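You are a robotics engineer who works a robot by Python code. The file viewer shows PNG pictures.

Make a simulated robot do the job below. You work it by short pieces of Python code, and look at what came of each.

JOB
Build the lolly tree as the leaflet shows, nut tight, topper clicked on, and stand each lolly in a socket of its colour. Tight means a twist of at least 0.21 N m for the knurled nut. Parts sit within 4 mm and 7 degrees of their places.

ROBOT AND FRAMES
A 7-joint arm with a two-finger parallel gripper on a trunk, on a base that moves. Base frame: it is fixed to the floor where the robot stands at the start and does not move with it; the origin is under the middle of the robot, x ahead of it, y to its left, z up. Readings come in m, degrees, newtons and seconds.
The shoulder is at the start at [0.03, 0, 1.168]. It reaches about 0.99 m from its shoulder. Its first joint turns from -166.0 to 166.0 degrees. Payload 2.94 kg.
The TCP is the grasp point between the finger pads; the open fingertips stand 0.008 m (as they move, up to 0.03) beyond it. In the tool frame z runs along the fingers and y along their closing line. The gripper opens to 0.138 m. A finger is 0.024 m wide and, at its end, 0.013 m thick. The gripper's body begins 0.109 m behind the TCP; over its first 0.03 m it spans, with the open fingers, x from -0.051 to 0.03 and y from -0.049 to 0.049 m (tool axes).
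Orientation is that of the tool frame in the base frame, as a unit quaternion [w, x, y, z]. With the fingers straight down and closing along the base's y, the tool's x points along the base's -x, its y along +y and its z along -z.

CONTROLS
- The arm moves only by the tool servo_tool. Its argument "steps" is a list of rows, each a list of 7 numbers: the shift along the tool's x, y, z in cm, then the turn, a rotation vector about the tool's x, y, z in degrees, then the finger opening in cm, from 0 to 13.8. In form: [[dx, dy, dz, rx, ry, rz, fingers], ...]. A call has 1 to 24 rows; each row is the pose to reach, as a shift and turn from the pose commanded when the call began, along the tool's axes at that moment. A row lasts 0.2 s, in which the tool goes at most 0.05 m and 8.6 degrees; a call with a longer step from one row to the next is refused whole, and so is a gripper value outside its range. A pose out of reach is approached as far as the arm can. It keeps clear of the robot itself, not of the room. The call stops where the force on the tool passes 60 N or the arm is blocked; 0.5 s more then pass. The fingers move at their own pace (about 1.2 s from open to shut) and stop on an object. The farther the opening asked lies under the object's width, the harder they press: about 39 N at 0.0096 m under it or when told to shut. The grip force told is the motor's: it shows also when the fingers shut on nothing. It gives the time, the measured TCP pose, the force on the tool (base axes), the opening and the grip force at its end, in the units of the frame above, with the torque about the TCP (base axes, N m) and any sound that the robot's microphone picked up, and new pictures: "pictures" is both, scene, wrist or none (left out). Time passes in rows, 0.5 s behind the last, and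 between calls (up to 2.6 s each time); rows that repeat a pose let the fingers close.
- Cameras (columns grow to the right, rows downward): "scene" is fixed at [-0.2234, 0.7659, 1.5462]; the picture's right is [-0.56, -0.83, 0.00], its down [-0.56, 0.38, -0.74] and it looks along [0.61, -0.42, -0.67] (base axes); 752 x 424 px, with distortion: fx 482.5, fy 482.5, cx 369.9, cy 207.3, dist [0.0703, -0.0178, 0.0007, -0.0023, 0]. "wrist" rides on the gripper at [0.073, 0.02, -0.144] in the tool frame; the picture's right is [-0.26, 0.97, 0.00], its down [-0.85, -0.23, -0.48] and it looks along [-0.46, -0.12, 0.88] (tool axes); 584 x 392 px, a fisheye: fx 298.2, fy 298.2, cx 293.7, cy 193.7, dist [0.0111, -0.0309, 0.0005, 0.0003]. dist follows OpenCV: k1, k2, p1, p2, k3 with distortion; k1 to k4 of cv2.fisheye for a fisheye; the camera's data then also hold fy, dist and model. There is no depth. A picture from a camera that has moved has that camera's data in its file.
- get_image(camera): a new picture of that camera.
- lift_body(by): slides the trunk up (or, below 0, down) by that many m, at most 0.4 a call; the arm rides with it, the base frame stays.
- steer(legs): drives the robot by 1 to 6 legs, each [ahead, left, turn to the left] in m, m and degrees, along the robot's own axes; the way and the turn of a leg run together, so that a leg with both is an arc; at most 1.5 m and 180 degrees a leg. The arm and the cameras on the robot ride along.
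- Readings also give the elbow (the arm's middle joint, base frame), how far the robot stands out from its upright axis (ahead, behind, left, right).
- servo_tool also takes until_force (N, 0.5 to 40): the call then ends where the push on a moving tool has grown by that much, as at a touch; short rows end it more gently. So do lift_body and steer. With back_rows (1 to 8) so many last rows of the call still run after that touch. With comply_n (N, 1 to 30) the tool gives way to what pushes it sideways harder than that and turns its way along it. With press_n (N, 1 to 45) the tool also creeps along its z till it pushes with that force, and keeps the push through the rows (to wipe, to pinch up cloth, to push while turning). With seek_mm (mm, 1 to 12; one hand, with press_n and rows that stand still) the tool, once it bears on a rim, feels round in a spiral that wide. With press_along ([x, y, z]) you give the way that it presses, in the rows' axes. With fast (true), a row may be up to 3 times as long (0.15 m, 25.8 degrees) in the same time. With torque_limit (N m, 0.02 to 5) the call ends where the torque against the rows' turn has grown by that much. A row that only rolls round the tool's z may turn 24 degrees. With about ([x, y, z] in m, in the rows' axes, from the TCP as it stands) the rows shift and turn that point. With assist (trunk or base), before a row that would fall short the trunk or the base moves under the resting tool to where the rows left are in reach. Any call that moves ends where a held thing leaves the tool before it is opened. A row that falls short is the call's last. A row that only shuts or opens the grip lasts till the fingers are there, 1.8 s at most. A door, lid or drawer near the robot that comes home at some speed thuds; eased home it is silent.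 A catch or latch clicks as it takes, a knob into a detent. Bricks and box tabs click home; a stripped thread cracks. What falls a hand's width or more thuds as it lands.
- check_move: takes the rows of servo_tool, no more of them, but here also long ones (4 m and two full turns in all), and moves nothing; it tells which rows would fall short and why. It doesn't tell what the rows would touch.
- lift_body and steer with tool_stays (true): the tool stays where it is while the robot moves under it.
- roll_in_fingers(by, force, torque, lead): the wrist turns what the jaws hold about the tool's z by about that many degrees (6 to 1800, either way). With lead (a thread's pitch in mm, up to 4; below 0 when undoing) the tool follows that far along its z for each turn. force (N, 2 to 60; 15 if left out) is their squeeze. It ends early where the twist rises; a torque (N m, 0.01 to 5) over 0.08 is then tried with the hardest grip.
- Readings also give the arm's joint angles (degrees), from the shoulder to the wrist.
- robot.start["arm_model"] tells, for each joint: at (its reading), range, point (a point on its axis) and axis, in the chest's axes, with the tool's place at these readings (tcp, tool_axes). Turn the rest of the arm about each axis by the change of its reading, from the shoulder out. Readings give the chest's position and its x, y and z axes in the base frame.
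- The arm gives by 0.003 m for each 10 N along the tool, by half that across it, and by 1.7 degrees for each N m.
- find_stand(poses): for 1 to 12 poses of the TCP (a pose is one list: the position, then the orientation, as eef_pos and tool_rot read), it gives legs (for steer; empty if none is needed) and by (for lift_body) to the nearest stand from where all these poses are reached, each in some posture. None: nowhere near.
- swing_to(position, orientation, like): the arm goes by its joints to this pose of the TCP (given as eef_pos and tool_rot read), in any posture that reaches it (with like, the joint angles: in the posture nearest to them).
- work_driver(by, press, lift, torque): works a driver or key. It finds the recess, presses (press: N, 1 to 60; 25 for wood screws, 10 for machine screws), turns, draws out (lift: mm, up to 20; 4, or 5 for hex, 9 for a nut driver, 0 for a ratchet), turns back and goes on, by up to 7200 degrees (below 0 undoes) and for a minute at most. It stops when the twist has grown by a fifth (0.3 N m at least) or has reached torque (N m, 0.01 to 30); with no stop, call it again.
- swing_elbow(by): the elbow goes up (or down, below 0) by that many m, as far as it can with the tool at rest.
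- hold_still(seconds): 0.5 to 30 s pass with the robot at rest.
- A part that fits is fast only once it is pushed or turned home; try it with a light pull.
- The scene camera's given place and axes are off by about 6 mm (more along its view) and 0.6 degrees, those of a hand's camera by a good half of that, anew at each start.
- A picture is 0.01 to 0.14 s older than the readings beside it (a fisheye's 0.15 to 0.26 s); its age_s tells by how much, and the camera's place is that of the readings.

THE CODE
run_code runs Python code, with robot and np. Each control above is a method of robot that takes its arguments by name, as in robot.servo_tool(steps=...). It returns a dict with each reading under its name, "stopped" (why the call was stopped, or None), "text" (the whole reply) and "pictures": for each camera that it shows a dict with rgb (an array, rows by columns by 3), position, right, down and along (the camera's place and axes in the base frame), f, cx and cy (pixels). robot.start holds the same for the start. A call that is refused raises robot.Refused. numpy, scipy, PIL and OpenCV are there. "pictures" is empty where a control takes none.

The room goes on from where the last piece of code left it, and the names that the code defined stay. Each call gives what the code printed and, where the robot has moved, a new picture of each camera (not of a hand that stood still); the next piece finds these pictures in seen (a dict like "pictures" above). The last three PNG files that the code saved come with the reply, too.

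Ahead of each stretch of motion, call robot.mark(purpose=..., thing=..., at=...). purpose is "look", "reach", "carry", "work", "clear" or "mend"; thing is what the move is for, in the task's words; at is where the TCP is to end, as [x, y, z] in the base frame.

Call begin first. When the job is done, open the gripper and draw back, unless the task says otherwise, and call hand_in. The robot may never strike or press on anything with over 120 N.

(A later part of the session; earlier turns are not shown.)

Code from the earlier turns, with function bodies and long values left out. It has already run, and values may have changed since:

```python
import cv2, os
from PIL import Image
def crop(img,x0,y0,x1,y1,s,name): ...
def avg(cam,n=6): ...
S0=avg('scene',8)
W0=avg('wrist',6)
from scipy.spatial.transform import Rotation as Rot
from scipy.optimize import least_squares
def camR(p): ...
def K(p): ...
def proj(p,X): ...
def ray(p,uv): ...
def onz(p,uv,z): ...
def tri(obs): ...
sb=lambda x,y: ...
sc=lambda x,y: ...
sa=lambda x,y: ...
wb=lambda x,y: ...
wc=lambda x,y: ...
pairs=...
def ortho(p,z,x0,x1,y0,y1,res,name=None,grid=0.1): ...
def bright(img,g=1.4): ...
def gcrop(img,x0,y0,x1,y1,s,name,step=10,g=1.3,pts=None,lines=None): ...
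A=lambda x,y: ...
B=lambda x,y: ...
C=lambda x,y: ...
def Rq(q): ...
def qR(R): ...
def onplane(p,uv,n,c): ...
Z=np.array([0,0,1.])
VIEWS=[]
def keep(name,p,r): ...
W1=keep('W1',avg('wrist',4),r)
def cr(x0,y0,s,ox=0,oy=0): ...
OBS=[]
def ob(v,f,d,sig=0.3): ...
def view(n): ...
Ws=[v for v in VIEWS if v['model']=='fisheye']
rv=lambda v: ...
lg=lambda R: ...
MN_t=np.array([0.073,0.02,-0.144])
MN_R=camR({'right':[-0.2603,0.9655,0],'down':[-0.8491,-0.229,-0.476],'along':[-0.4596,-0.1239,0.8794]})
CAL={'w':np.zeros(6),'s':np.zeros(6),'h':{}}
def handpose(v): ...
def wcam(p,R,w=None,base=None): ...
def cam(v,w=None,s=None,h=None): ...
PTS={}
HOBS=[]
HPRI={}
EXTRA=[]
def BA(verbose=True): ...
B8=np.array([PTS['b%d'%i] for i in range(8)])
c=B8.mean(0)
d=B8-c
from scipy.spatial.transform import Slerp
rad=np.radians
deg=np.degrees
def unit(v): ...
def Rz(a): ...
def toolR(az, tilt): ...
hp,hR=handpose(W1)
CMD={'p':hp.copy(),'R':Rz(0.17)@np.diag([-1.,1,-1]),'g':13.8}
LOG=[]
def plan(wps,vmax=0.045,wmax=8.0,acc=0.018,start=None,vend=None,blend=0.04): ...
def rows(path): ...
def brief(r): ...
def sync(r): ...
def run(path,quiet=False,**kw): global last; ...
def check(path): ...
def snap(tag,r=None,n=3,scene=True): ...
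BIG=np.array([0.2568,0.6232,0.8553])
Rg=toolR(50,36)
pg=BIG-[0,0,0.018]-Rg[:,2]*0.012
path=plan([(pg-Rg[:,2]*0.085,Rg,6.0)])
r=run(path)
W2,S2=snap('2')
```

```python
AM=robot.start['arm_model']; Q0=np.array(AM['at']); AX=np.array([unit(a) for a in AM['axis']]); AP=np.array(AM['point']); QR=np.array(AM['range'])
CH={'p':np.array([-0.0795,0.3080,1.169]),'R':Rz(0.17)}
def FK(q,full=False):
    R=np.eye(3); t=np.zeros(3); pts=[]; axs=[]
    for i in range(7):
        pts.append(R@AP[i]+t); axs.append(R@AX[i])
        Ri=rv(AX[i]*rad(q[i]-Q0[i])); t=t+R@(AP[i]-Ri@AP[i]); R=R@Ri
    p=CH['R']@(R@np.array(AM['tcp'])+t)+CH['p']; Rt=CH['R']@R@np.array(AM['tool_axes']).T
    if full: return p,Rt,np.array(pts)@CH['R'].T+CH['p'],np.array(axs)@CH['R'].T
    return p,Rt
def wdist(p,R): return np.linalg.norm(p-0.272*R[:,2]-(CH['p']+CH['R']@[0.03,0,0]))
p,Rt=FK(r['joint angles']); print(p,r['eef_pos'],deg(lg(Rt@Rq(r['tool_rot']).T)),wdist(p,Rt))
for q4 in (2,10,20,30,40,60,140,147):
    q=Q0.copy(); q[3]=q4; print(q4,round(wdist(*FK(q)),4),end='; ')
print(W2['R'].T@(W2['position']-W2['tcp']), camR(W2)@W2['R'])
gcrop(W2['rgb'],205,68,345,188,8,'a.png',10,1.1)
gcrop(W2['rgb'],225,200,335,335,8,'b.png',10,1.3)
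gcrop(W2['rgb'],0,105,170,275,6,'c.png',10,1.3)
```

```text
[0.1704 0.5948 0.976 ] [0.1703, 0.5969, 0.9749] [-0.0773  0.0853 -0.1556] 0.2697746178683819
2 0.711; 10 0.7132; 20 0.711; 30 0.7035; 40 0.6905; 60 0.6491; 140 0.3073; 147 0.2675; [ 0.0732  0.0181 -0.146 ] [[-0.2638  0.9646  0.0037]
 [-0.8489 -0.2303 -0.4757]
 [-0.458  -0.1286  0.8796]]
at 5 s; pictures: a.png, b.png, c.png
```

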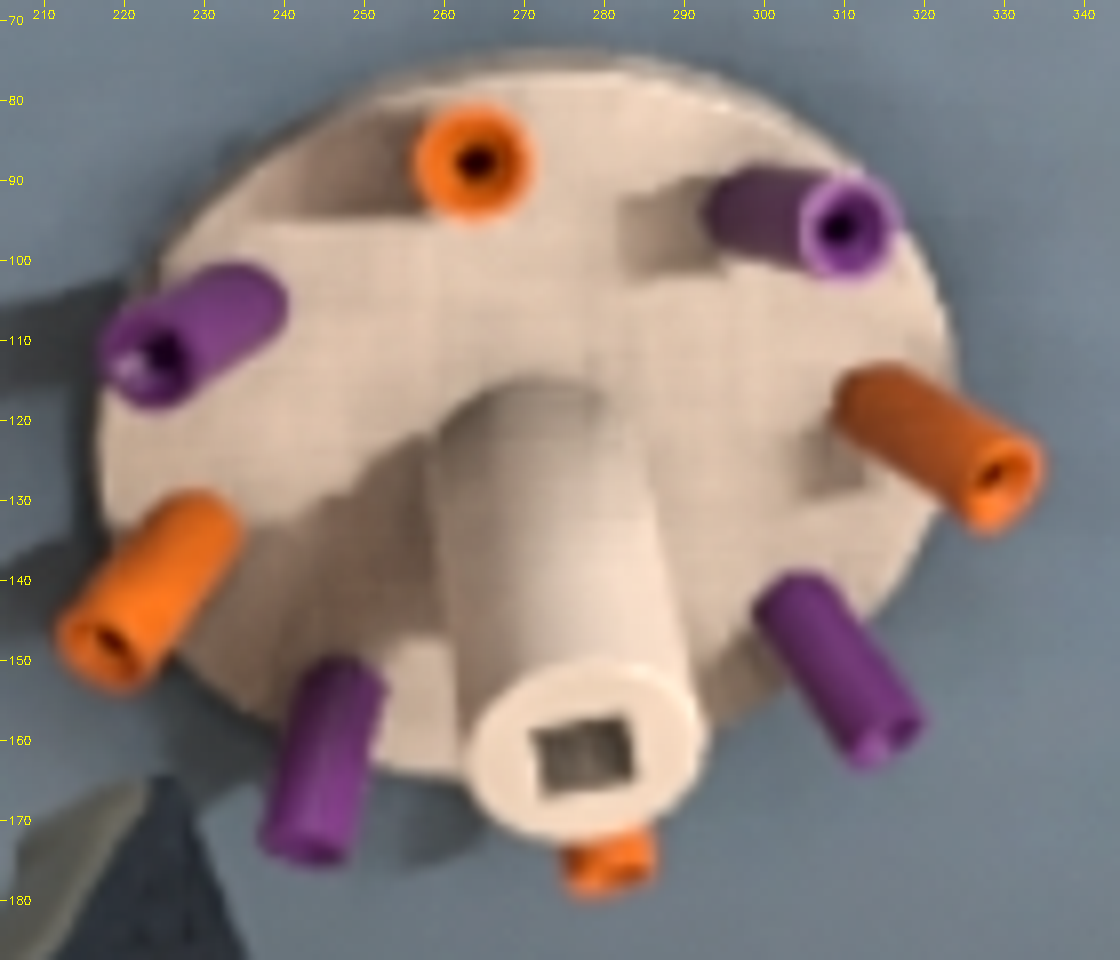

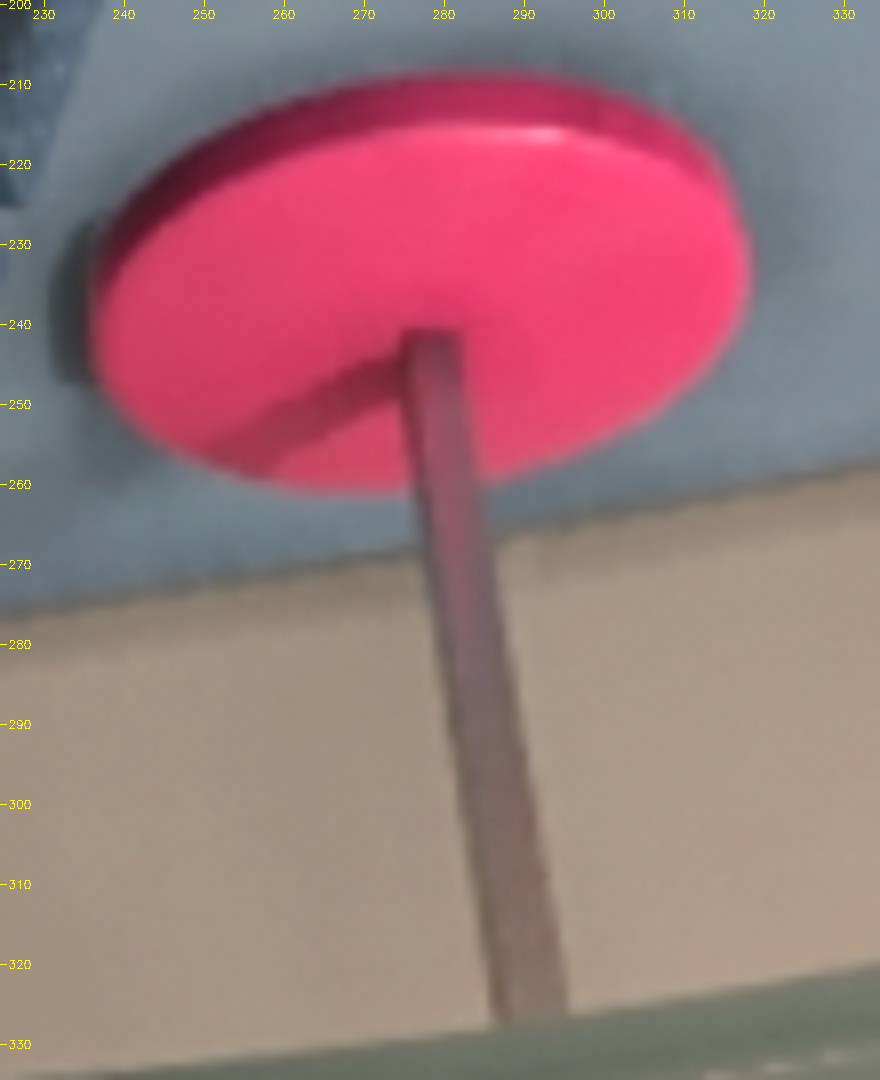

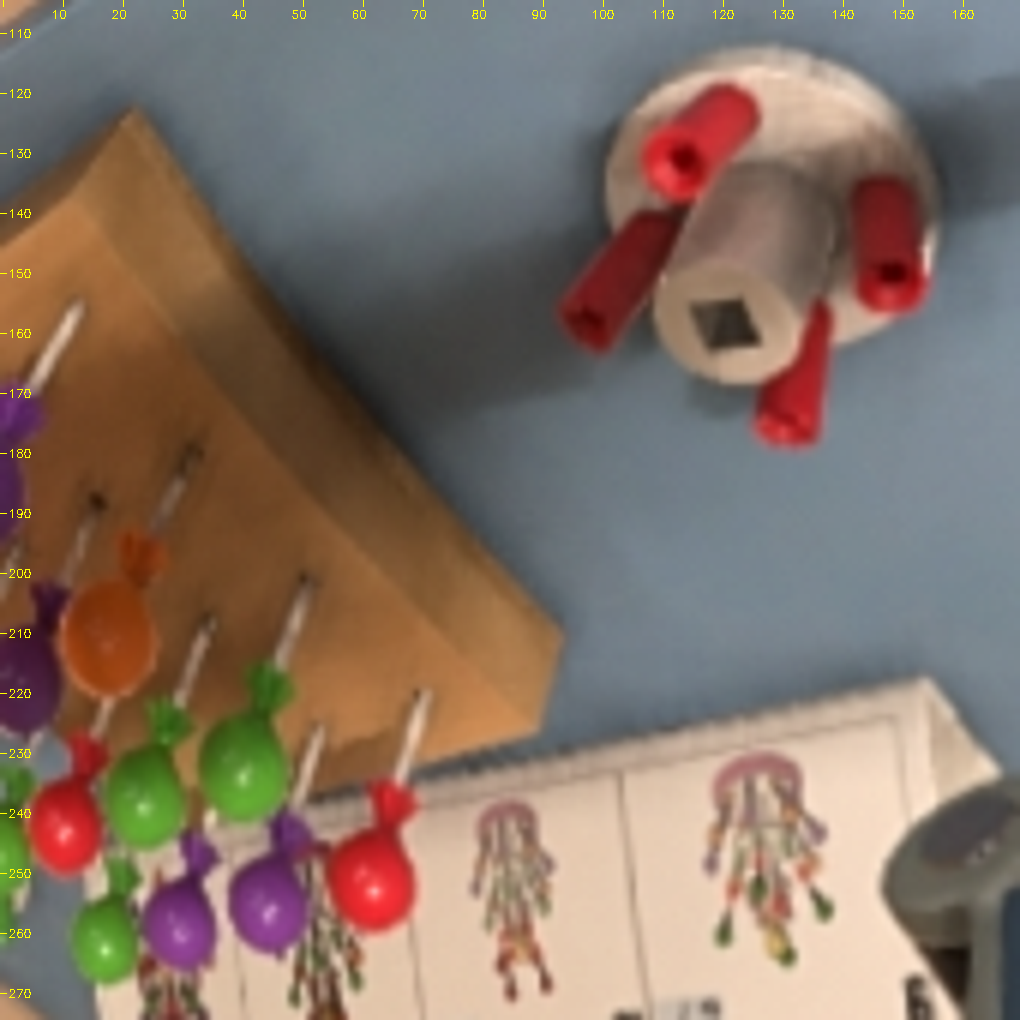

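```python
ob('W2',cr(205,68,8),{'b4':(472,163),'b3':(848,225),'b2':(997,482),'b1':(886,733),'b0':(609,868),'b7':(305,843),'b6':(107,650),'b5':(148,364),'big hub':(584,754)})
ob('W2',cr(0,105,6),{'red hub':(726,325),'red03':(371,882),'green33':(104,938),'leaf bl':(928,677)})
import inspect
src=inspect.getsource(BA) if False else None
BA()
print(PTS['big hub'],PTS['post tip'])
from scipy.ndimage import map_coordinates
def samp(img,uv): return np.stack([map_coordinates(img[...,c].astype(float),[uv[...,1],uv[...,0]],order=3,mode='nearest') for c in range(3)],-1)
def profile(v,xy,z0,z1,half=0.016,n=129):
    c=cam(v); d=np.r_[np.array(xy)-c['position'][:2],0]; d=unit(d); l=np.cross(Z,d)
    s=np.linspace(-half,half,n); zs=np.linspace(z0,z1,60)
    X=np.r_[xy,0]+s[None,:,None]*l+zs[:,None,None]*Z
    return s,samp(c['rgb'],proj(c,X.reshape(-1,3)).reshape(60,n,2)),deg(np.arctan2(d[1],d[0]))
ims=[]
for v,z0,z1 in ((S0,0.80,1.025),(W0,0.88,1.025),(W1,0.79,0.86),(W2,0.79,0.96)):
    s,I,az=profile(v,[0.4915,0.688],z0,z1,0.02,161); print(v['name'],az)
    ims.append(cv2.resize(bright(I[::-1,::-1],1.4),(322,720),interpolation=cv2.INTER_LINEAR)); ims[-1][:,161]=(0,255,255)
Image.fromarray(np.hstack(ims)).save('a.png')
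```

```text
wrist mm [ 0.2789 -0.7499  0.4971] deg [ 0.4257 -0.1894  0.0351] sd [1.3567 1.6633 2.0532] [0.1552 0.1762 0.1339]
scene mm [-5.1401 -0.4376  1.6198] deg [-0.1175 -0.0722  0.1557] sd [2.9153 3.2458 3.5438]
rms px 0.20496377004889244 [('W1', 'red hub', [-0.2, 0.9])]
[0.2575 0.6213 0.8546] [0.4942 0.6875 1.0157]
Traceback (most recent call last):
  File "code14", line 16, in <module>
    s,I,az=profile(v,[0.4915,0.688],z0,z1,0.02,161); print(v['name'],az)
                                                           ~^^^^^^^^
KeyError: 'name'
at 5 s; pictures: none, as the robot has not moved
```

```python
S0=view('S0'); W0=view('W0')
ims=[]
for v,z0,z1 in ((S0,0.79,1.025),(W0,0.88,1.025),(W1,0.79,0.86),(W2,0.79,0.96)):
    s,I,az=profile(v,[0.4915,0.688],z0,z1,0.02,161); print(v['name'],az)
    ims.append(cv2.resize(bright(I[::-1,::-1],1.4),(322,720),interpolation=cv2.INTER_LINEAR)); ims[-1][::4,161]=(0,255,255)
Image.fromarray(np.hstack(ims)).save('a.png')
```

```text
S0 -6.140299109941803
W0 42.80477061877807
W1 6.299039793669722
W2 18.34773250151959
at 5 s; pictures: a.png
```

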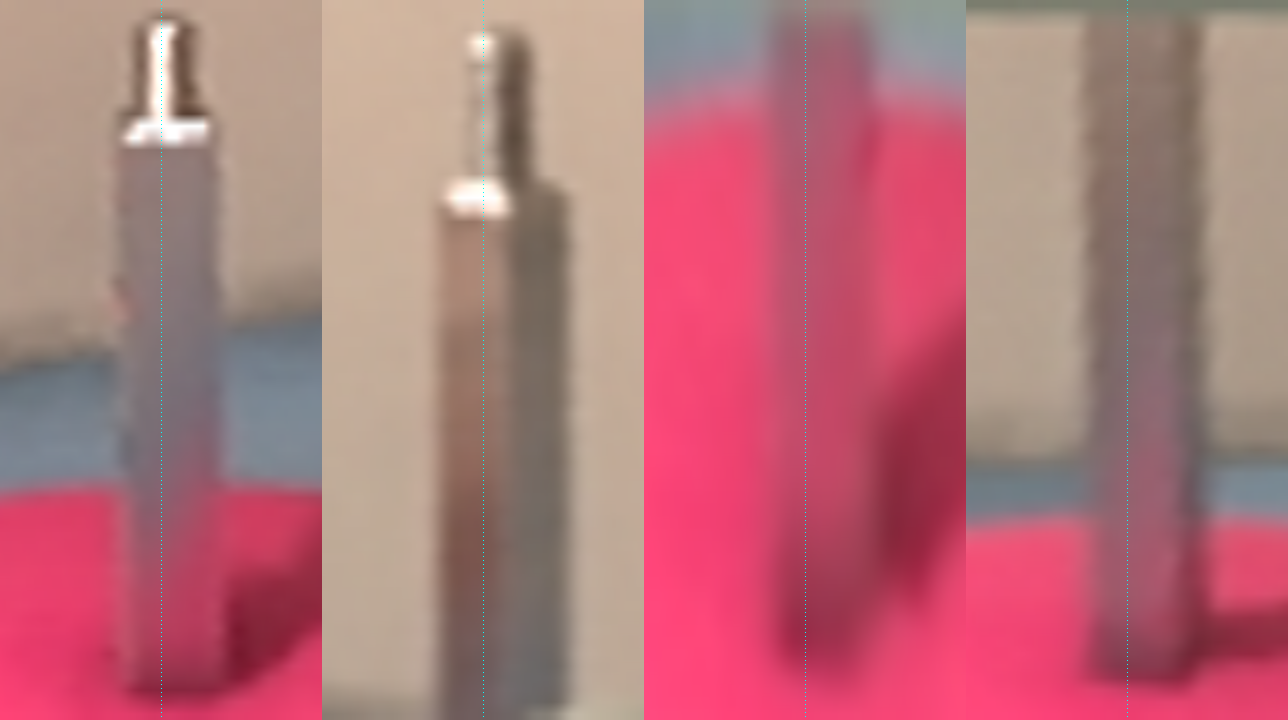

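```python
def tcam(w=None,base=None): return wcam(np.zeros(3),np.eye(3),w,base)
a=gcrop(W2['rgb'],170,155,250,285,7,None,10,1.6); b=gcrop(W2['rgb'],360,115,440,245,7,None,10,1.6)
c_=gcrop(W1['rgb'],130,175,210,305,7,None,10,1.6); d_=gcrop(W1['rgb'],410,115,490,245,7,None,10,1.6)
Image.fromarray(np.hstack([a,b])).save('a.png');Image.fromarray(np.hstack([c_,d_])).save('b.png')
gcrop(S2['rgb'],270,150,430,360,5,'c.png',10,1.3)
BIG=PTS['big hub'].copy()
Rg=toolR(40,34); pg=BIG-[0,0,0.018]-Rg[:,2]*0.012
path=plan([(pg+[-0.016,-0.012,0.05],toolR(38,30),6.0),(pg,Rg,5.6)])
print([round(wdist(p,R),3) for p,R,g in path]); print(check(path))
```

```text
[np.float64(0.27), np.float64(0.27), np.float64(0.275), np.float64(0.284), np.float64(0.293), np.float64(0.297)]
every row is in reach
at 5 s; pictures: scene, wrist, a.png, b.png, c.png
```

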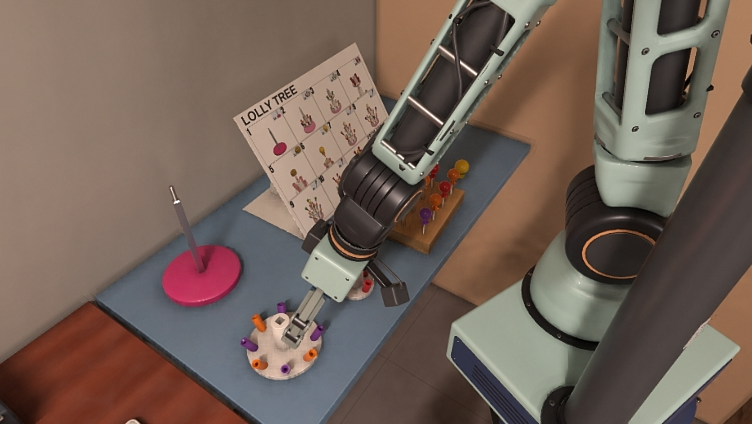

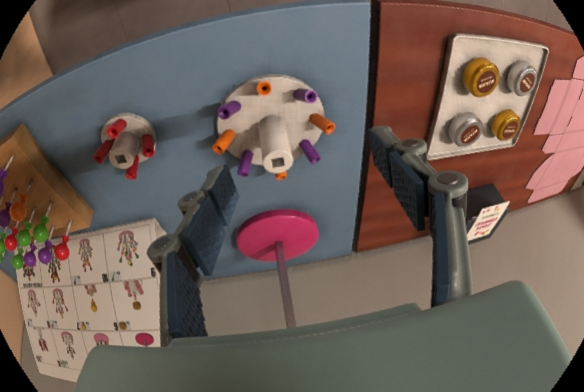

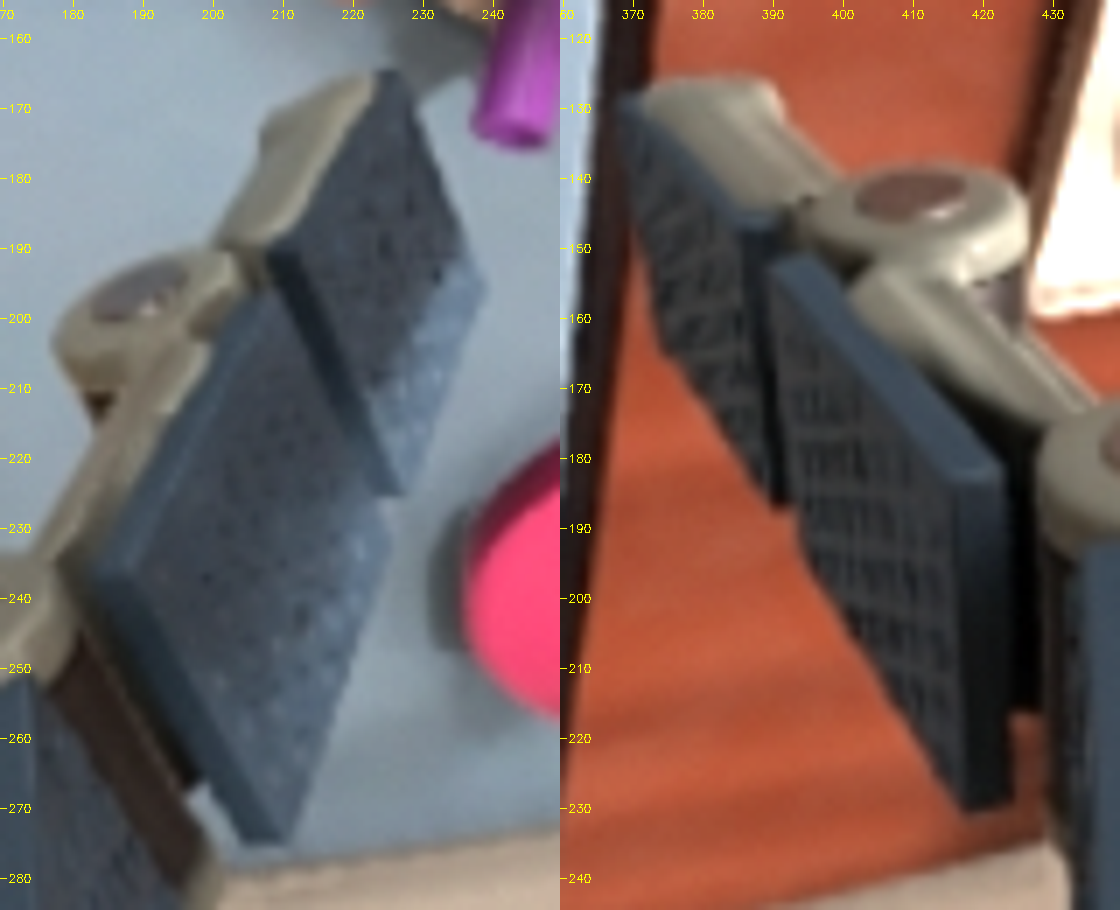

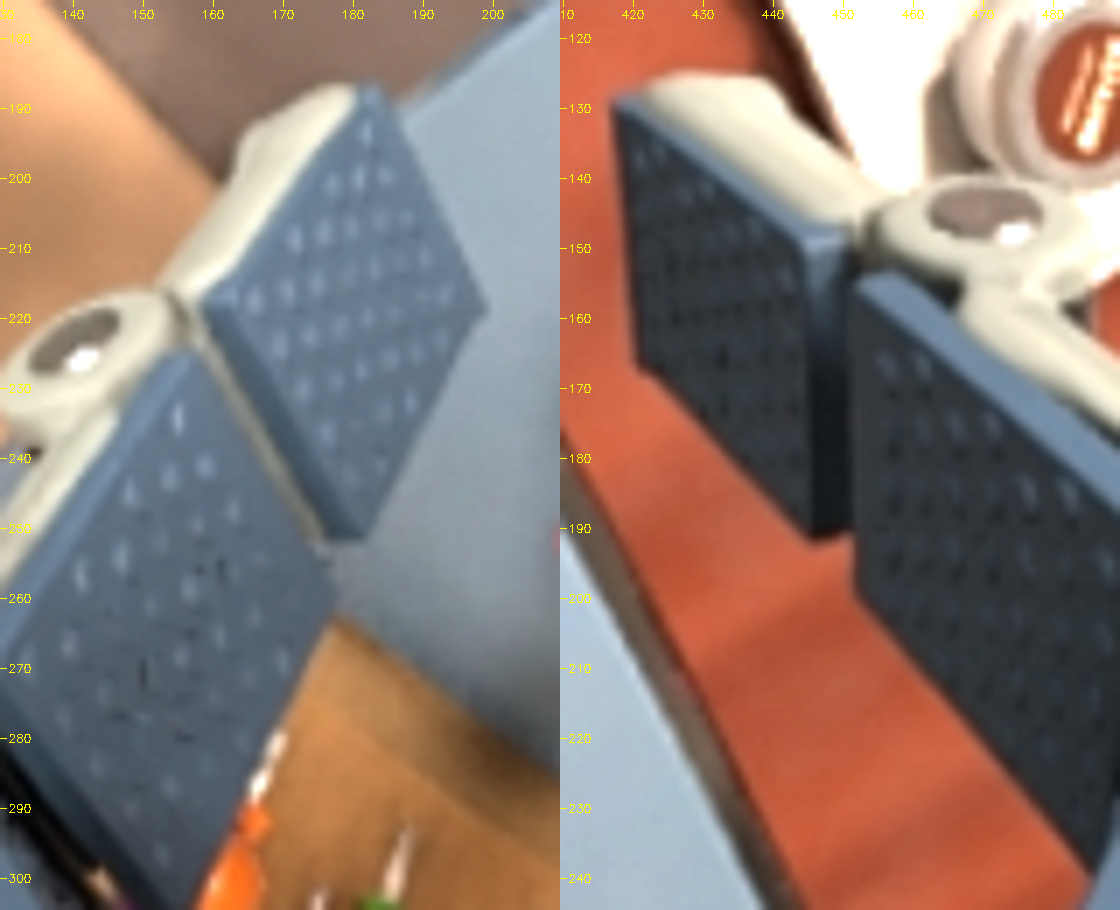

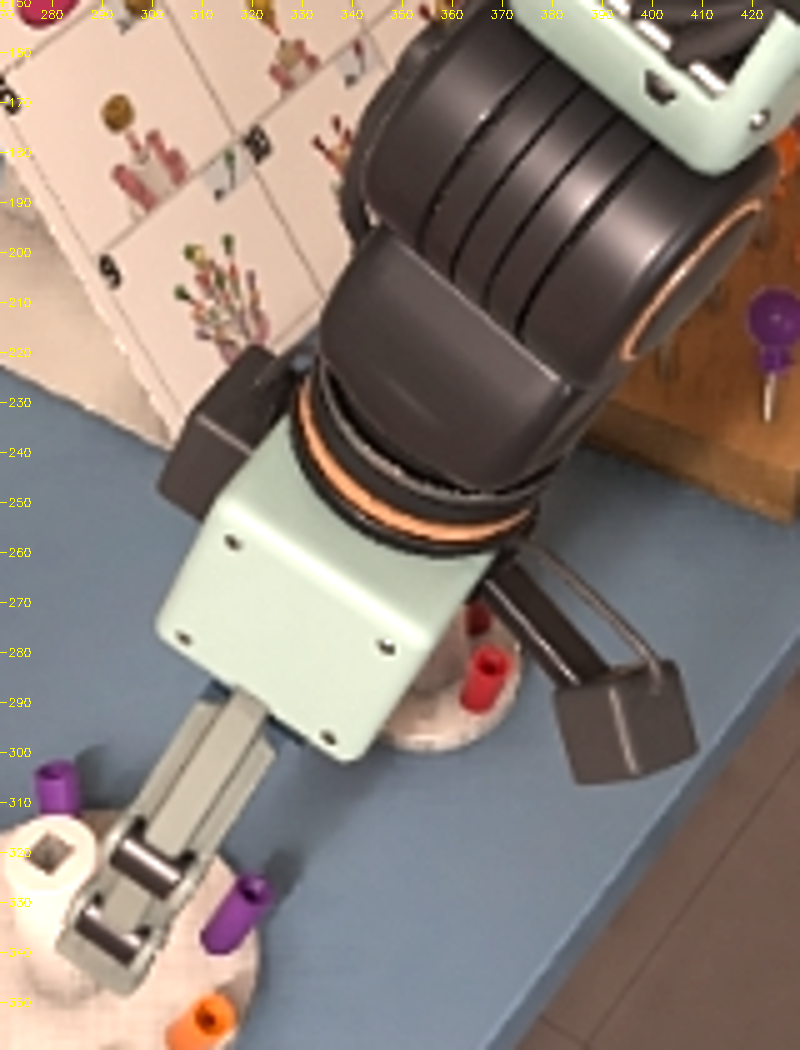

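```python
tc=tcam()
def pads(gap,L,Rr):
    for nm,pts,sg in (('L',L,-1),('R',Rr,1)):
        for k,uv,x in pts:
            print(round(gap,4),nm,k,'on y plane',onplane(tc,uv,[0,1,0],sg*gap/2)*1e3,'on x plane',onplane(tc,uv,[1,0,0],x)*1e3)
f1=cr(170,155,7); f2=cr(360,115,7,560)
pads(0.0881,[('tip+',f1(396,70),.012),('tip-',f1(487,287),-.012),('back+',f1(291,250),.012),('back-',f1(404,495),-.012)],[('tip+',f2(619,97),.012),('tip-',f2(660,350),-.012),('back+',f2(741,228),.012),('back-',f2(773,508),-.012)])
f1=cr(130,175,7); f2=cr(410,115,7,560)
pads(0.1379,[('tip+',f1(378,84),.012),('tip-',f1(490,310),-.012),('back+',f1(222,302),.012),('back-',f1(362,543),-.012)],[('tip+',f2(612,100),.012),('tip-',f2(636,365),-.012),('back+',f2(803,245),.012),('back-',f2(812,545),-.012)])
```

```text
0.0881 L tip+ on y plane [ 12.5846 -44.05    32.9206] on x plane [ 12.     -44.6597  34.6198]
0.0881 L tip- on y plane [-12.1968 -44.05    34.3087] on x plane [-12.     -43.9043  33.8994]
0.0881 L back+ on y plane [ 13.7241 -44.05    -4.8668] on x plane [ 12.     -45.8826  -0.8532]
0.0881 L back- on y plane [-10.348  -44.05    -4.2768] on x plane [-12.     -45.3005  -1.5264]
0.0881 R tip+ on y plane [24.0817 44.05    0.4916] on x plane [12.     50.1403 35.8534]
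0.0881 R tip- on y plane [ 2.9832 44.05    1.4722] on x plane [-12.     49.336  32.373]
0.0881 R back+ on y plane [ 26.1867  44.05   -33.1139] on x plane [12.     51.521   0.1411]
0.0881 R back- on y plane [  6.5941  44.05   -31.6048] on x plane [-12.      50.9651  -0.4036]
0.1379 L tip+ on y plane [ 13.0577 -68.95    13.3893] on x plane [ 12.     -70.4991  16.1448]
0.1379 L tip- on y plane [-12.0712 -68.95    14.0664] on x plane [-12.     -68.8764  13.935 ]
0.1379 L back+ on y plane [ 13.8077 -68.95   -23.1457] on x plane [ 12.     -71.6309 -19.4874]
0.1379 L back- on y plane [-10.169  -68.95   -22.6082] on x plane [-12.     -70.8853 -19.9555]
0.1379 R tip+ on y plane [19.732  68.95   -3.6759] on x plane [12.     76.1265 16.5147]
0.1379 R tip- on y plane [-2.1416 68.95   -3.4916] on x plane [-12.      75.4464  14.8097]
0.1379 R back+ on y plane [ 20.7031  68.95   -36.1136] on x plane [ 12.     77.177 -18.337]
0.1379 R back- on y plane [ -0.141   68.95   -36.2113] on x plane [-12.      76.9776 -18.8813]
at 5 s; pictures: none, as the robot has not moved
```

```python
from scipy.sparse import lil_matrix
PADS=[]  # (gap, list of (side, xsign, back, uv))
def addpads(gap,fL,L,fR,Rr):
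    o=[]
    for sg,f,pts in((-1,fL,L),(1,fR,Rr)):
        for (xs,bk),xy in zip(((1,0),(-1,0),(1,1),(-1,1)),pts):
            if xy is not None: o.append((sg,xs,bk,np.array(f(*xy))))
    PADS.append((gap,o))
addpads(0.0881,cr(170,155,7),[(396,70),(487,287),(291,250),(404,495)],cr(360,115,7,560),[(619,97),(660,350),(741,228),(773,508)])
addpads(0.1379,cr(130,175,7),[(378,84),(490,310),(222,302),(362,543)],cr(410,115,7,560),[(612,100),(636,365),(803,245),(812,545)])
LOBS=[]  # vertical post line: (view, uv, sigma)
def addpost(v,ref,items,sig=0.25):
    c=cam(v); d=unit(np.r_[np.array(ref)-c['position'][:2],0]); l=np.cross(Z,d)
    for z,off in items: LOBS.append((v['name'],proj(c,np.r_[ref,z]+l*off)[0],z,sig))
ref=[0.4915,0.688]
addpost(S0,ref,[(0.81,-(175-161)/8e3),(0.97,-(166.5-161)/8e3)]); addpost(W0,ref,[(0.89,-(505-483)/8e3),(0.975,-(505.5-483)/8e3)])
addpost(W1,ref,[(0.82,-19/8e3)]); addpost(W2,ref,[(0.81,-(1146-1127)/8e3),(0.95,-(1144.5-1127)/8e3)])
PAR={'post':np.array([0.4933,0.6858]),'pad':np.array([0.012,0.0,0.034]),'tipz':{}}
def BA(verbose=True,sp=.0006,sr=.11):
    from collections import Counter
    cnt=Counter(o[1] for o in OBS); names=sorted(k for k in cnt if cnt[k]>1); ob_=[o for o in OBS if o[1] in names]
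    vs=sorted(set(o[0] for o in ob_+LOBS)); vw=[n for n in vs if view(n)['model']=='fisheye']; vd={n:view(n) for n in vs}
    for n in vw:
        if 'hp' not in vd[n]: vd[n]['hp']=handpose(vd[n])
    X0=[PTS[k] if k in PTS else tri([(cam(vd[o[0]]),o[2]) for o in ob_ if o[1]==k])[0] for k in names]
    nv=len(vw); npd=len(PADS); o1=17+npd; o2=o1+6*nv
    x0=np.r_[CAL['w'],CAL['s'],PAR['post'],PAR['pad'],[PAR['tipz'].get(g,0.025) for g,_ in PADS],np.ravel([CAL['h'].get(n,np.zeros(6)) for n in vw]),np.ravel(X0)]
    idx={k:i for i,k in enumerate(names)}; by={n:[o for o in ob_ if o[0]==n] for n in vs}; lby={n:[o for o in LOBS if o[0]==n] for n in vs}
    def f(x,det=False):
        w,s=x[:6],x[6:12]; h=x[o1:o2].reshape(-1,6); X=x[o2:].reshape(-1,3); hw,dl,pl=x[14:17]
        res=[w[:3]/.0025,w[3:]/rad(.3),s[:3]/.005,s[3:]/rad(.5),(h/np.r_[[sp]*3,[rad(sr)]*3]).ravel(),[(hw-.012)/.0007,dl/.001]]; D=[]
        for n in vs:
            c=cam(vd[n],w,s,h[vw.index(n)] if n in vw else None); L=by[n]
            if L:
                e=proj(c,[X[idx[o[1]]] for o in L])-np.array([o[2] for o in L]); res.append((e/np.array([o[3] for o in L])[:,None]).ravel())
                if det: D+=[(n,o[1],ee) for o,ee in zip(L,e)]
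            for o in lby[n]:
                q=proj(c,[[*x[12:14],o[2]],[*x[12:14],o[2]+.005]]); t=unit(q[1]-q[0]); e=t[0]*(o[1]-q[0])[1]-t[1]*(o[1]-q[0])[0]; res.append([e/o[3]])
                if det: D.append((n,'post',np.array([e,0])))
        c=tcam(w)
        for j,(g,o) in enumerate(PADS):
            e=proj(c,[[xs*hw,sg*(g/2+dl),x[17+j]-bk*pl] for sg,xs,bk,uv in o])-np.array([a[3] for a in o]); res.append(e.ravel()/.5)
            if det: D+=[('pad',(g,)+a[:3],ee) for a,ee in zip(o,e)]
        return D if det else np.concatenate(res)
    sol=least_squares(f,x0,x_scale=1e-3,loss='soft_l1',f_scale=2.0); x=sol.x
    CAL['w'],CAL['s']=x[:6],x[6:12]; PAR['post']=x[12:14]; PAR['pad']=x[14:17]
    for j,(g,o) in enumerate(PADS): PAR['tipz'][g]=x[17+j]
    for i,n in enumerate(vw): CAL['h'][n]=x[o1+6*i:o1+6*i+6]
    for k,i in idx.items(): PTS[k]=x[o2+3*i:o2+3*i+3]
    sd=np.sqrt(np.diag(np.linalg.inv(sol.jac.T@sol.jac)))
    if verbose:
        print('wrist mm',x[:3]*1e3,'deg',deg(x[3:6]),'sd',sd[:3]*1e3,deg(sd[3:6])); print('scene mm',x[6:9]*1e3,'deg',deg(x[9:12]),'sd',sd[6:9]*1e3)
        print('post',x[12:14],sd[12:14]*1e3,'pad',x[14:17],PAR['tipz'])
        D=f(x,True); print('rms px',np.sqrt(np.mean([e@e for _,_,e in D])/2),[(n,k,np.round(e,1).tolist()) for n,k,e in D if np.abs(e).max()>.8])
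BA(); print(PTS['big hub'],PTS['post tip'],PTS['red hub'],PTS['leaf bl']); print({k:np.round(np.r_[v[:3]*1e3,deg(v[3:])],2) for k,v in CAL['h'].items()})
```

```text
wrist mm [-2.8359 -4.2817 -1.7315] deg [0.2725 0.1125 0.1482] sd [0.665  0.4666 1.8372] [0.1186 0.1674 0.0895]
scene mm [-1.4105 -4.9874  3.5585] deg [0.0611 0.0241 0.0772] sd [2.4712 2.3888 3.2116]
post [0.4959 0.6831] [1.9157 1.1549] pad [0.0118 0.0023 0.0351] {0.0881: np.float64(0.027667054574596013), 0.1379: np.float64(0.009448163504581334)}
rms px 0.36529359621090773 [('W1', 'red hub', [-0.2, 1.0]), ('pad', (0.0881, -1, -1, 0), [-1.2, 0.3]), ('pad', (0.0881, -1, 1, 1), [1.0, -0.3]), ('pad', (0.0881, 1, -1, 0), [0.8, -1.7]), ('pad', (0.0881, 1, 1, 1), [-1.2, 0.4]), ('pad', (0.0881, 1, -1, 1), [-0.2, 0.8]), ('pad', (0.1379, -1, -1, 0), [-1.4, -0.7]), ('pad', (0.1379, 1, -1, 0), [0.3, -1.2]), ('pad', (0.1379, 1, -1, 1), [-0.2, 1.0])]
[0.259  0.6185 0.8567] [0.4962 0.6837 1.0168] [0.3032 0.4407 0.8233] [0.4657 0.4657 0.7823]
{'W0': array([-0.12,  0.15, -0.02, -0.01,  0.01,  0.08]), 'W1': array([ 0.41,  0.14,  0.22, -0.03, -0.09,  0.06]), 'W2': array([-0.25, -0.23, -0.25,  0.06,  0.02, -0.15])}
at 5 s; pictures: none, as the robot has not moved
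```

```python
def go(wps,quiet=False,chk=True,pk={},**kw):
    path=plan(wps,**pk)
    if chk:
        t=check(path)
        if not t.startswith('every row'): raise RuntimeError(t)
    return run(path,quiet,**kw)
BIG=PTS['big hub'].copy(); CMD['g']=8.8
Rg=toolR(40,34); pg=BIG-[0,0,0.018]-Rg[:,2]*0.012
robot.mark(purpose='reach',thing='large tier',at=pg.tolist())
r=go([(pg+[-0.016,-0.012,0.05],toolR(38,30),6.0),(pg,Rg,5.0)],pk=dict(vmax=0.035,acc=0.012))
W3,S3=snap('3')
gcrop(W3['rgb'],150,30,450,340,4,'a.png',20,1.2)
```

```text
t 7.6 stop None | pos [0.2557, 0.6147, 0.8501] err mm [1.8 0.5 1.5] deg [ 0.24 -0.05 -0.31] | F [0.0, -0.1, 0.2] T [-0.03, -0.01, -0.02] | gap 0.0501 0.3 | q [-13.5, 46.9, 34.6, 142.4, -151.4, 44.0, 143.7] | chest z 1.17
   >> joints allow a turn about the tool's z of: [100.0, -340.0]
at 8 s; pictures: scene, wrist, a.png
```

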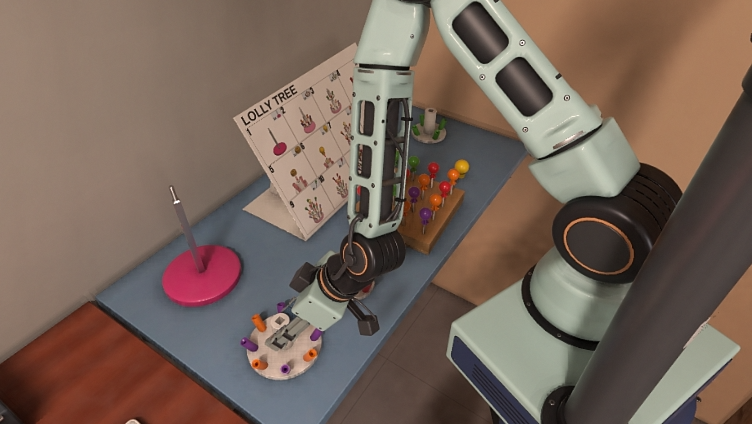

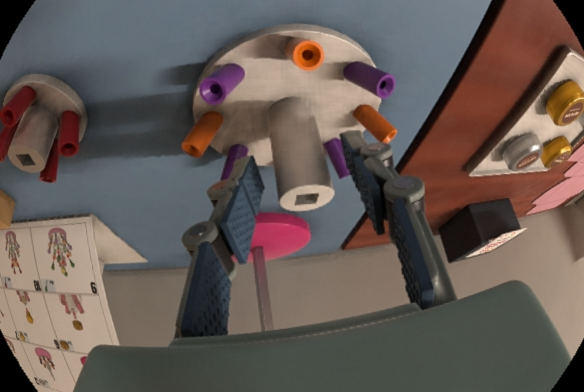

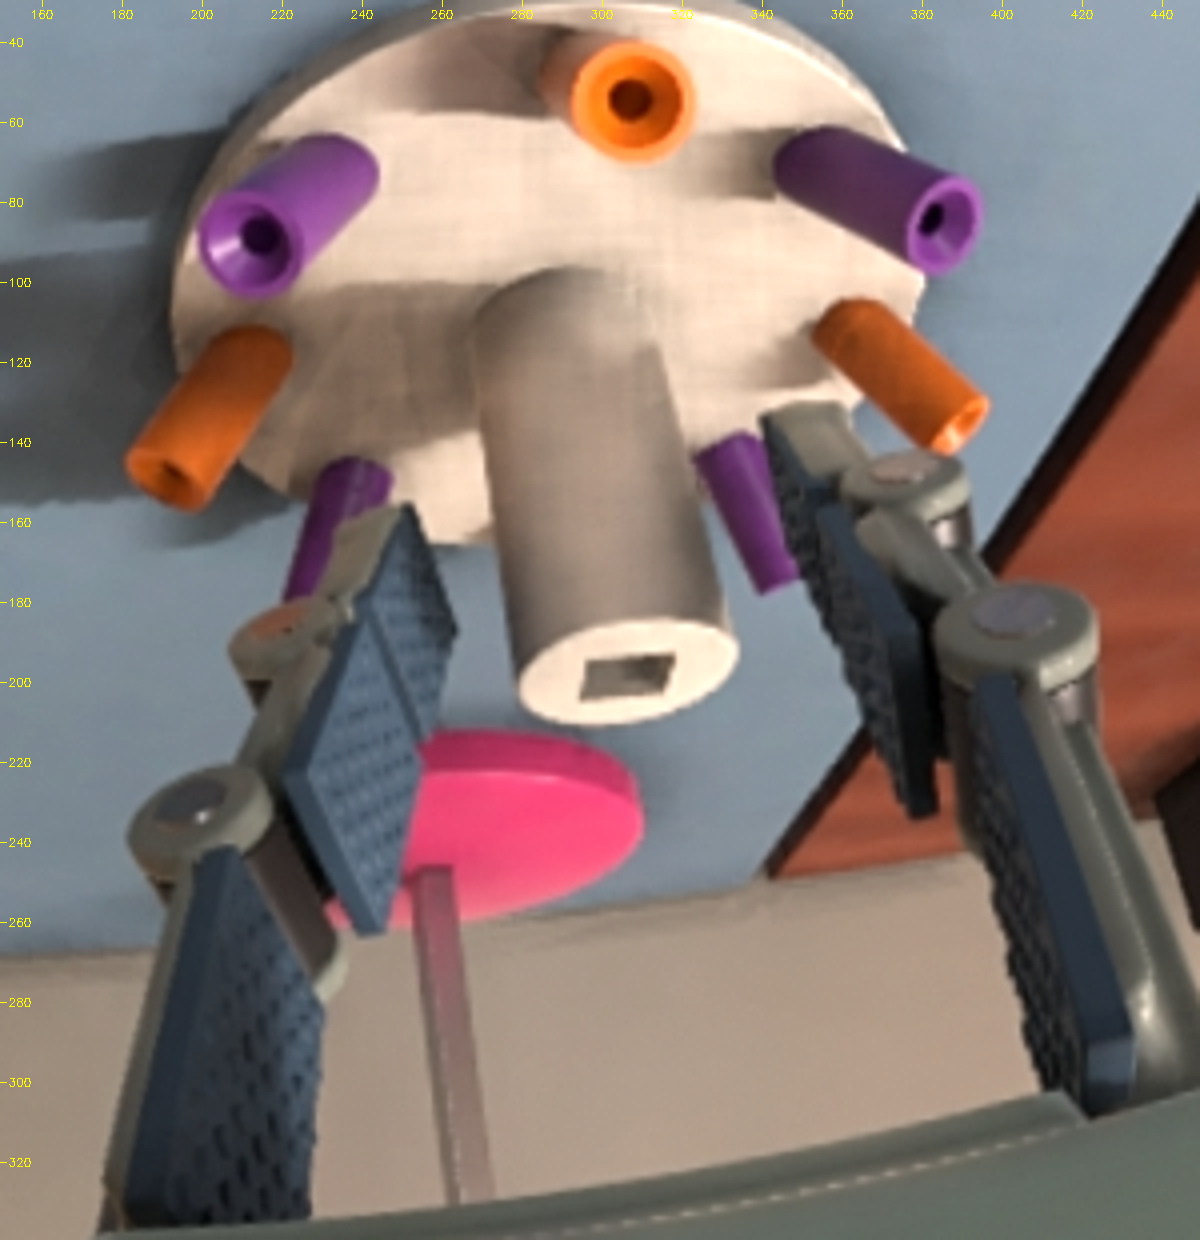

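```python
def perp(a):
    a=unit(a); b=unit(np.cross(a,[0,0,1.]) if abs(a[2])<.95 else np.cross(a,[0,1.,0])); return b,np.cross(a,b)
def hit_cyl(o,X,a,b,r,eps=0.0012):
    # is the segment o->X blocked by finite cylinder a-b ?
    d=X-o; Ln=np.linalg.norm(d,axis=1); d=d/Ln[:,None]; ax=b-a; H=np.linalg.norm(ax); ax=ax/H; m=o-a
    da=d@ax; ma=m@ax; dp=d-da[:,None]*ax; mp=m-ma*ax
    A_=(dp*dp).sum(1)+1e-12; B_=dp@mp; C_=mp@mp-(r-0.0003)**2; D=B_*B_-A_*C_; ok=D>0; s=np.sqrt(np.maximum(D,0))
    t0=(-B_-s)/A_; t1=(-B_+s)/A_; da=np.where(abs(da)<1e-9,1e-9,da); u0=(0.0003-ma)/da; u1=(H-0.0003-ma)/da
    lo=np.maximum(t0,np.minimum(u0,u1)); hi=np.minimum(t1,np.maximum(u0,u1))
    return ok&(lo<hi)&(lo<Ln-eps)&(hi>0)
def hit_box(o,X,p,R,lo,hi):
    o=R.T@(o-p); d=(X-p)@R-o; d=np.where(abs(d)<1e-9,1e-9,d); a=(np.array(lo)-o)/d; b=(np.array(hi)-o)/d
    t0=np.minimum(a,b).max(1); t1=np.maximum(a,b).min(1); return (t0<t1)&(t0<0.995)&(t1>0)
def gripboxes(g,m=0.002):
    h=g/2+0.0015; B_=[([-.032,-.052,-.175],[.032,.052,-.107])]
    for lo,hi in (([-.012-m,h,-.01],[.012+m,h+.014,.031+m]),([-.014-m,h,-.055],[.014+m,h+.028,0.002]),([-.014-m,0.012,-.11],[.014+m,h+.028,-.05])):
        B_.append((lo,hi)); B_.append(([lo[0],-hi[1],lo[2]],[hi[0],-lo[1],hi[2]]))
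    return B_
def hand(v):
    if v['model']!='fisheye': return v['tcp'],v['R']
    p,R=v.get('hp') or handpose(v); h=CAL['h'].get(v['name'],np.zeros(6)); return p+h[:3],rv(h[3:])@R
def contour(prims,o):
    # prims: ('c',centre,axis,r,n) circle; ('y',a,b,r,n) cylinder outline; ('s',centre,r,n) sphere outline; ('l',a,b,n) line
    X=[];T=[];I=[]
    for i,pr in enumerate(prims):
        n=pr[-1]
        if pr[0] in 'cs':
            if pr[0]=='c': c,ax,r_=pr[1:4]
            else:
                d=o-pr[1]; D=np.linalg.norm(d); ax=d/D; c=pr[1]+ax*pr[2]**2/D; r_=pr[2]*np.sqrt(1-(pr[2]/D)**2)
            ax=unit(ax); e1=unit(np.cross(ax,[0.83,0.53,0.17])); e2=np.cross(ax,e1); a=np.linspace(0,2*np.pi,n,endpoint=False)[:,None]
            X.append(c+r_*(np.cos(a)*e1+np.sin(a)*e2)); T.append(-np.sin(a)*e1+np.cos(a)*e2); I+=[i]*n
        elif pr[0]=='y':
            a,b,r_=pr[1:4]; ax=unit(b-a); m=o-a; m=m-(m@ax)*ax; D=max(np.linalg.norm(m),r_*1.001); m=unit(m); l=np.cross(ax,m); u=np.linspace(.06,.94,n)[:,None]
            for sg in(1,-1):
                X.append(a+u*(b-a)+r_*(m*r_/D+sg*l*np.sqrt(1-(r_/D)**2))); T.append(np.tile(sg*ax,(n,1))); I+=[i]*n
        else:
            u=np.linspace(.12,.88,n)[:,None]; X.append(pr[1]+u*(pr[2]-pr[1])); T.append(np.tile(unit(pr[2]-pr[1]),(n,1))); I+=[i]*n
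    return np.vstack(X),np.vstack(T),np.array(I)
def visible(v,c,X,solids,grip=True):
    o=c['position']; bad=np.zeros(len(X),bool)
    for a,b,r_ in solids: bad|=hit_cyl(o,X,a,b,r_)
    if grip:
        p,R=hand(v)
        for lo,hi in gripboxes(v['gap']): bad|=hit_box(o,X,p,R,lo,hi)
        if v['model']!='fisheye':
            bad|=hit_cyl(o,X,p-R[:,2]*.17,p-R[:,2]*.33,.055); bad|=hit_box(o,X,p,R,[.03,0,-.175],[.097,.042,-.125]); bad|=hit_box(o,X,p,R,[-.055,-.03,-.175],[-.03,.03,-.12])
    uv=proj(c,X); h,w=c['rgb'].shape[:2]
    bad|=(uv[:,0]<4)|(uv[:,1]<4)|(uv[:,0]>w-5)|(uv[:,1]>h-5)
    if v['model']=='fisheye': bad|=np.hypot(uv[:,0]-c['cx'],uv[:,1]-c['cy'])>305
    return ~bad
from scipy.ndimage import spline_filter
def fimg(v):
    if 'fi' not in v: v['fi']=[spline_filter(v['rgb'][...,k].astype(float),3) for k in range(3)]
    return v['fi']
def findedges(v,c,X,T,rng,thr=6):
    uv=proj(c,X); t=proj(c,X+T*2e-4)-uv; t/=np.linalg.norm(t,axis=1)[:,None]+1e-12; n=np.c_[t[:,1],-t[:,0]]
    s=np.arange(-rng-.6,rng+.61,.1); F=fimg(v); I=0
    for dt in(-.7,0,.7):
        q=uv[:,None]+s[None,:,None]*n[:,None]+dt*t[:,None]
        I=I+np.stack([map_coordinates(f,[q[...,1],q[...,0]],order=3,mode='nearest',prefilter=False) for f in F],-1)/3
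    G=np.linalg.norm(I[:,10:]-I[:,:-10],axis=2); s=s[5:-5]
    pk=np.zeros_like(G,bool); pk[:,1:-1]=(G[:,1:-1]>=G[:,2:])&(G[:,1:-1]>=G[:,:-2])
    sc_=np.where(pk,G*np.exp(-.5*(s/(rng*.8))**2),0); j=sc_.argmax(1); k=np.arange(len(j))
    ok=(sc_[k,j]>0)&(G[k,j]>thr)
    return uv+s[j][:,None]*n,n,ok,G[k,j]
def efit(model,x0,views,free,rngs=(3,2,1.2,1),prior=None,grip=True,cams=None,out=None,thr=6):
    x=np.array(x0,float); cs=cams or [cam(v) for v in views]; free=list(free)
    for rng in rngs:
        prims,solids=model(x); dat=[]
        for v,c in zip(views,cs):
            X,T,I=contour(prims,c['position']); m=visible(v,c,X,solids,grip); e,n,ok,g=findedges(v,c,X,T,rng,thr); m&=ok
            dat.append((c,m,e[m],n[m],np.minimum(1,g[m]/25),I[m]))
        def f(y):
            xx=x.copy(); xx[free]=y; pr,_=model(xx); res=[]
            for c,m,e,n,w,_ in dat:
                X,_,_=contour(pr,c['position']); res.append(w*((proj(c,X[m])-e)*n).sum(1)/.3)
            if prior is not None: res.append(prior(xx))
            return np.concatenate(res)
        sol=least_squares(f,x[free],x_scale='jac',loss='cauchy',f_scale=max(1,rng*.8),max_nfev=30); x[free]=sol.x
    sd=np.zeros(len(x)); sd[free]=np.sqrt(np.diag(np.linalg.pinv(sol.jac.T@sol.jac)))
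    if out is not None: out['dat']=dat; out['res']=sol.fun; out['sd']=sd
    print('edges',[int(d[1].sum()) for d in dat],'med px',round(float(np.median(abs(sol.fun)))*.3,2))
    return x
def show(v,model,x,name=None,s=None,pad=12,g=1.2,c=None,box=None,grip=True):
    c=c or cam(v); prims,solids=model(x); prims=[pr[:-1]+(pr[-1]*2,) for pr in prims]; X,T,I=contour(prims,c['position']); m=visible(v,c,X,solids,grip); uv=proj(c,X[m]); h,w=c['rgb'].shape[:2]
    x0,y0=np.maximum(uv.min(0)-pad,0).astype(int); x1,y1=np.minimum(uv.max(0)+pad,[w,h]).astype(int)
    if box: x0,y0,x1,y1=box
    s=s or max(2,min(12,int(min(1100/(x1-x0),950/(y1-y0)))))
    im=gcrop(c['rgb'],x0,y0,x1,y1,s,None,10 if s>4 else 20,g)
    for q in (uv-[x0,y0]+.5)*s-.5: cv2.circle(im,(int(q[0]*16),int(q[1]*16)),18,(0,255,255),-1,cv2.LINE_AA,4)
    if name: Image.fromarray(im).save(name)
    return im
def side(ims,name):
    h=max(i.shape[0] for i in ims); Image.fromarray(np.hstack([np.pad(i,((0,h-i.shape[0]),(0,4),(0,0))) for i in ims])).save(name)
# tier: x,y,z(bottom),rx,ry,yaw | hub r, hub h, disc r, disc t, mouth r, mouth h, tilt, socket r
def tierframe(x): return np.array(x[:3]),rv([rad(x[3]),rad(x[4]),0])@Rz(x[5])
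def sockets(x,n):
    p,R=tierframe(x); out=[]
    for k in range(n):
        e=np.array([np.cos(2*np.pi*k/n),np.sin(2*np.pi*k/n),0]); out.append((p+R@(e*x[10]+Z*x[11]),R@(e*np.sin(rad(x[12]))+Z*np.cos(rad(x[12])))))
    return out
def tiermodel(n,holeoff=0):
    def m(x):
        p,R=tierframe(x); z=R[:,2]; top=p+z*x[7]
        pr=[('c',top,z,x[6],36),('y',p+z*x[9],top,x[6],14),('c',p+z*x[9],z,x[8],70),('c',p,z,x[8],70)]; so=[(p,top,x[6]),(p,p+z*x[9],x[8])]
        sq=[top+R@Rz(holeoff+45+90*k)@[0.0062*2**.5,0,0] for k in range(4)]; pr+=[('l',sq[k],sq[k-1],4) for k in range(4)]
        for mth,a in sockets(x,n):
            L=(x[11]-x[9])/np.cos(rad(x[12])); pr+=[('c',mth,a,x[13],16),('y',mth-a*(L-.003),mth,x[13],7)]; so.append((mth-a*(L+.002),mth,x[13]))
        return pr,so
    return m
M8=tiermodel(8)
xb=np.array([*BIG[:2],BIG[2]-.073,0,0,22.1, .016,.073,.065,.006,.0658,.032,30,.0065])
o={}; xb=efit(M8,xb,[S0,W1,W2,W3],[0,1,2,5,6,7,8,9,10,11,12,13],rngs=(4,3,2,1.5,1),out=o); print(xb,o['sd'])
show(W3,M8,xb,'a.png'); side([show(W2,M8,xb,s=6),show(S0,M8,xb,s=7)],'b.png')
```

```text
edges [416, 263, 387, 191] med px 0.3
[ 0.2593  0.6182  0.7888  0.      0.     22.1692  0.0154  0.0689  0.0654  0.      0.0657  0.0267 25.9602  0.0069] [0.0001 0.     0.0002 0.     0.     0.0456 0.0001 0.0002 0.     0.0002 0.0001 0.0002 0.3197 0.    ]
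at 8 s; pictures: a.png, b.png
```

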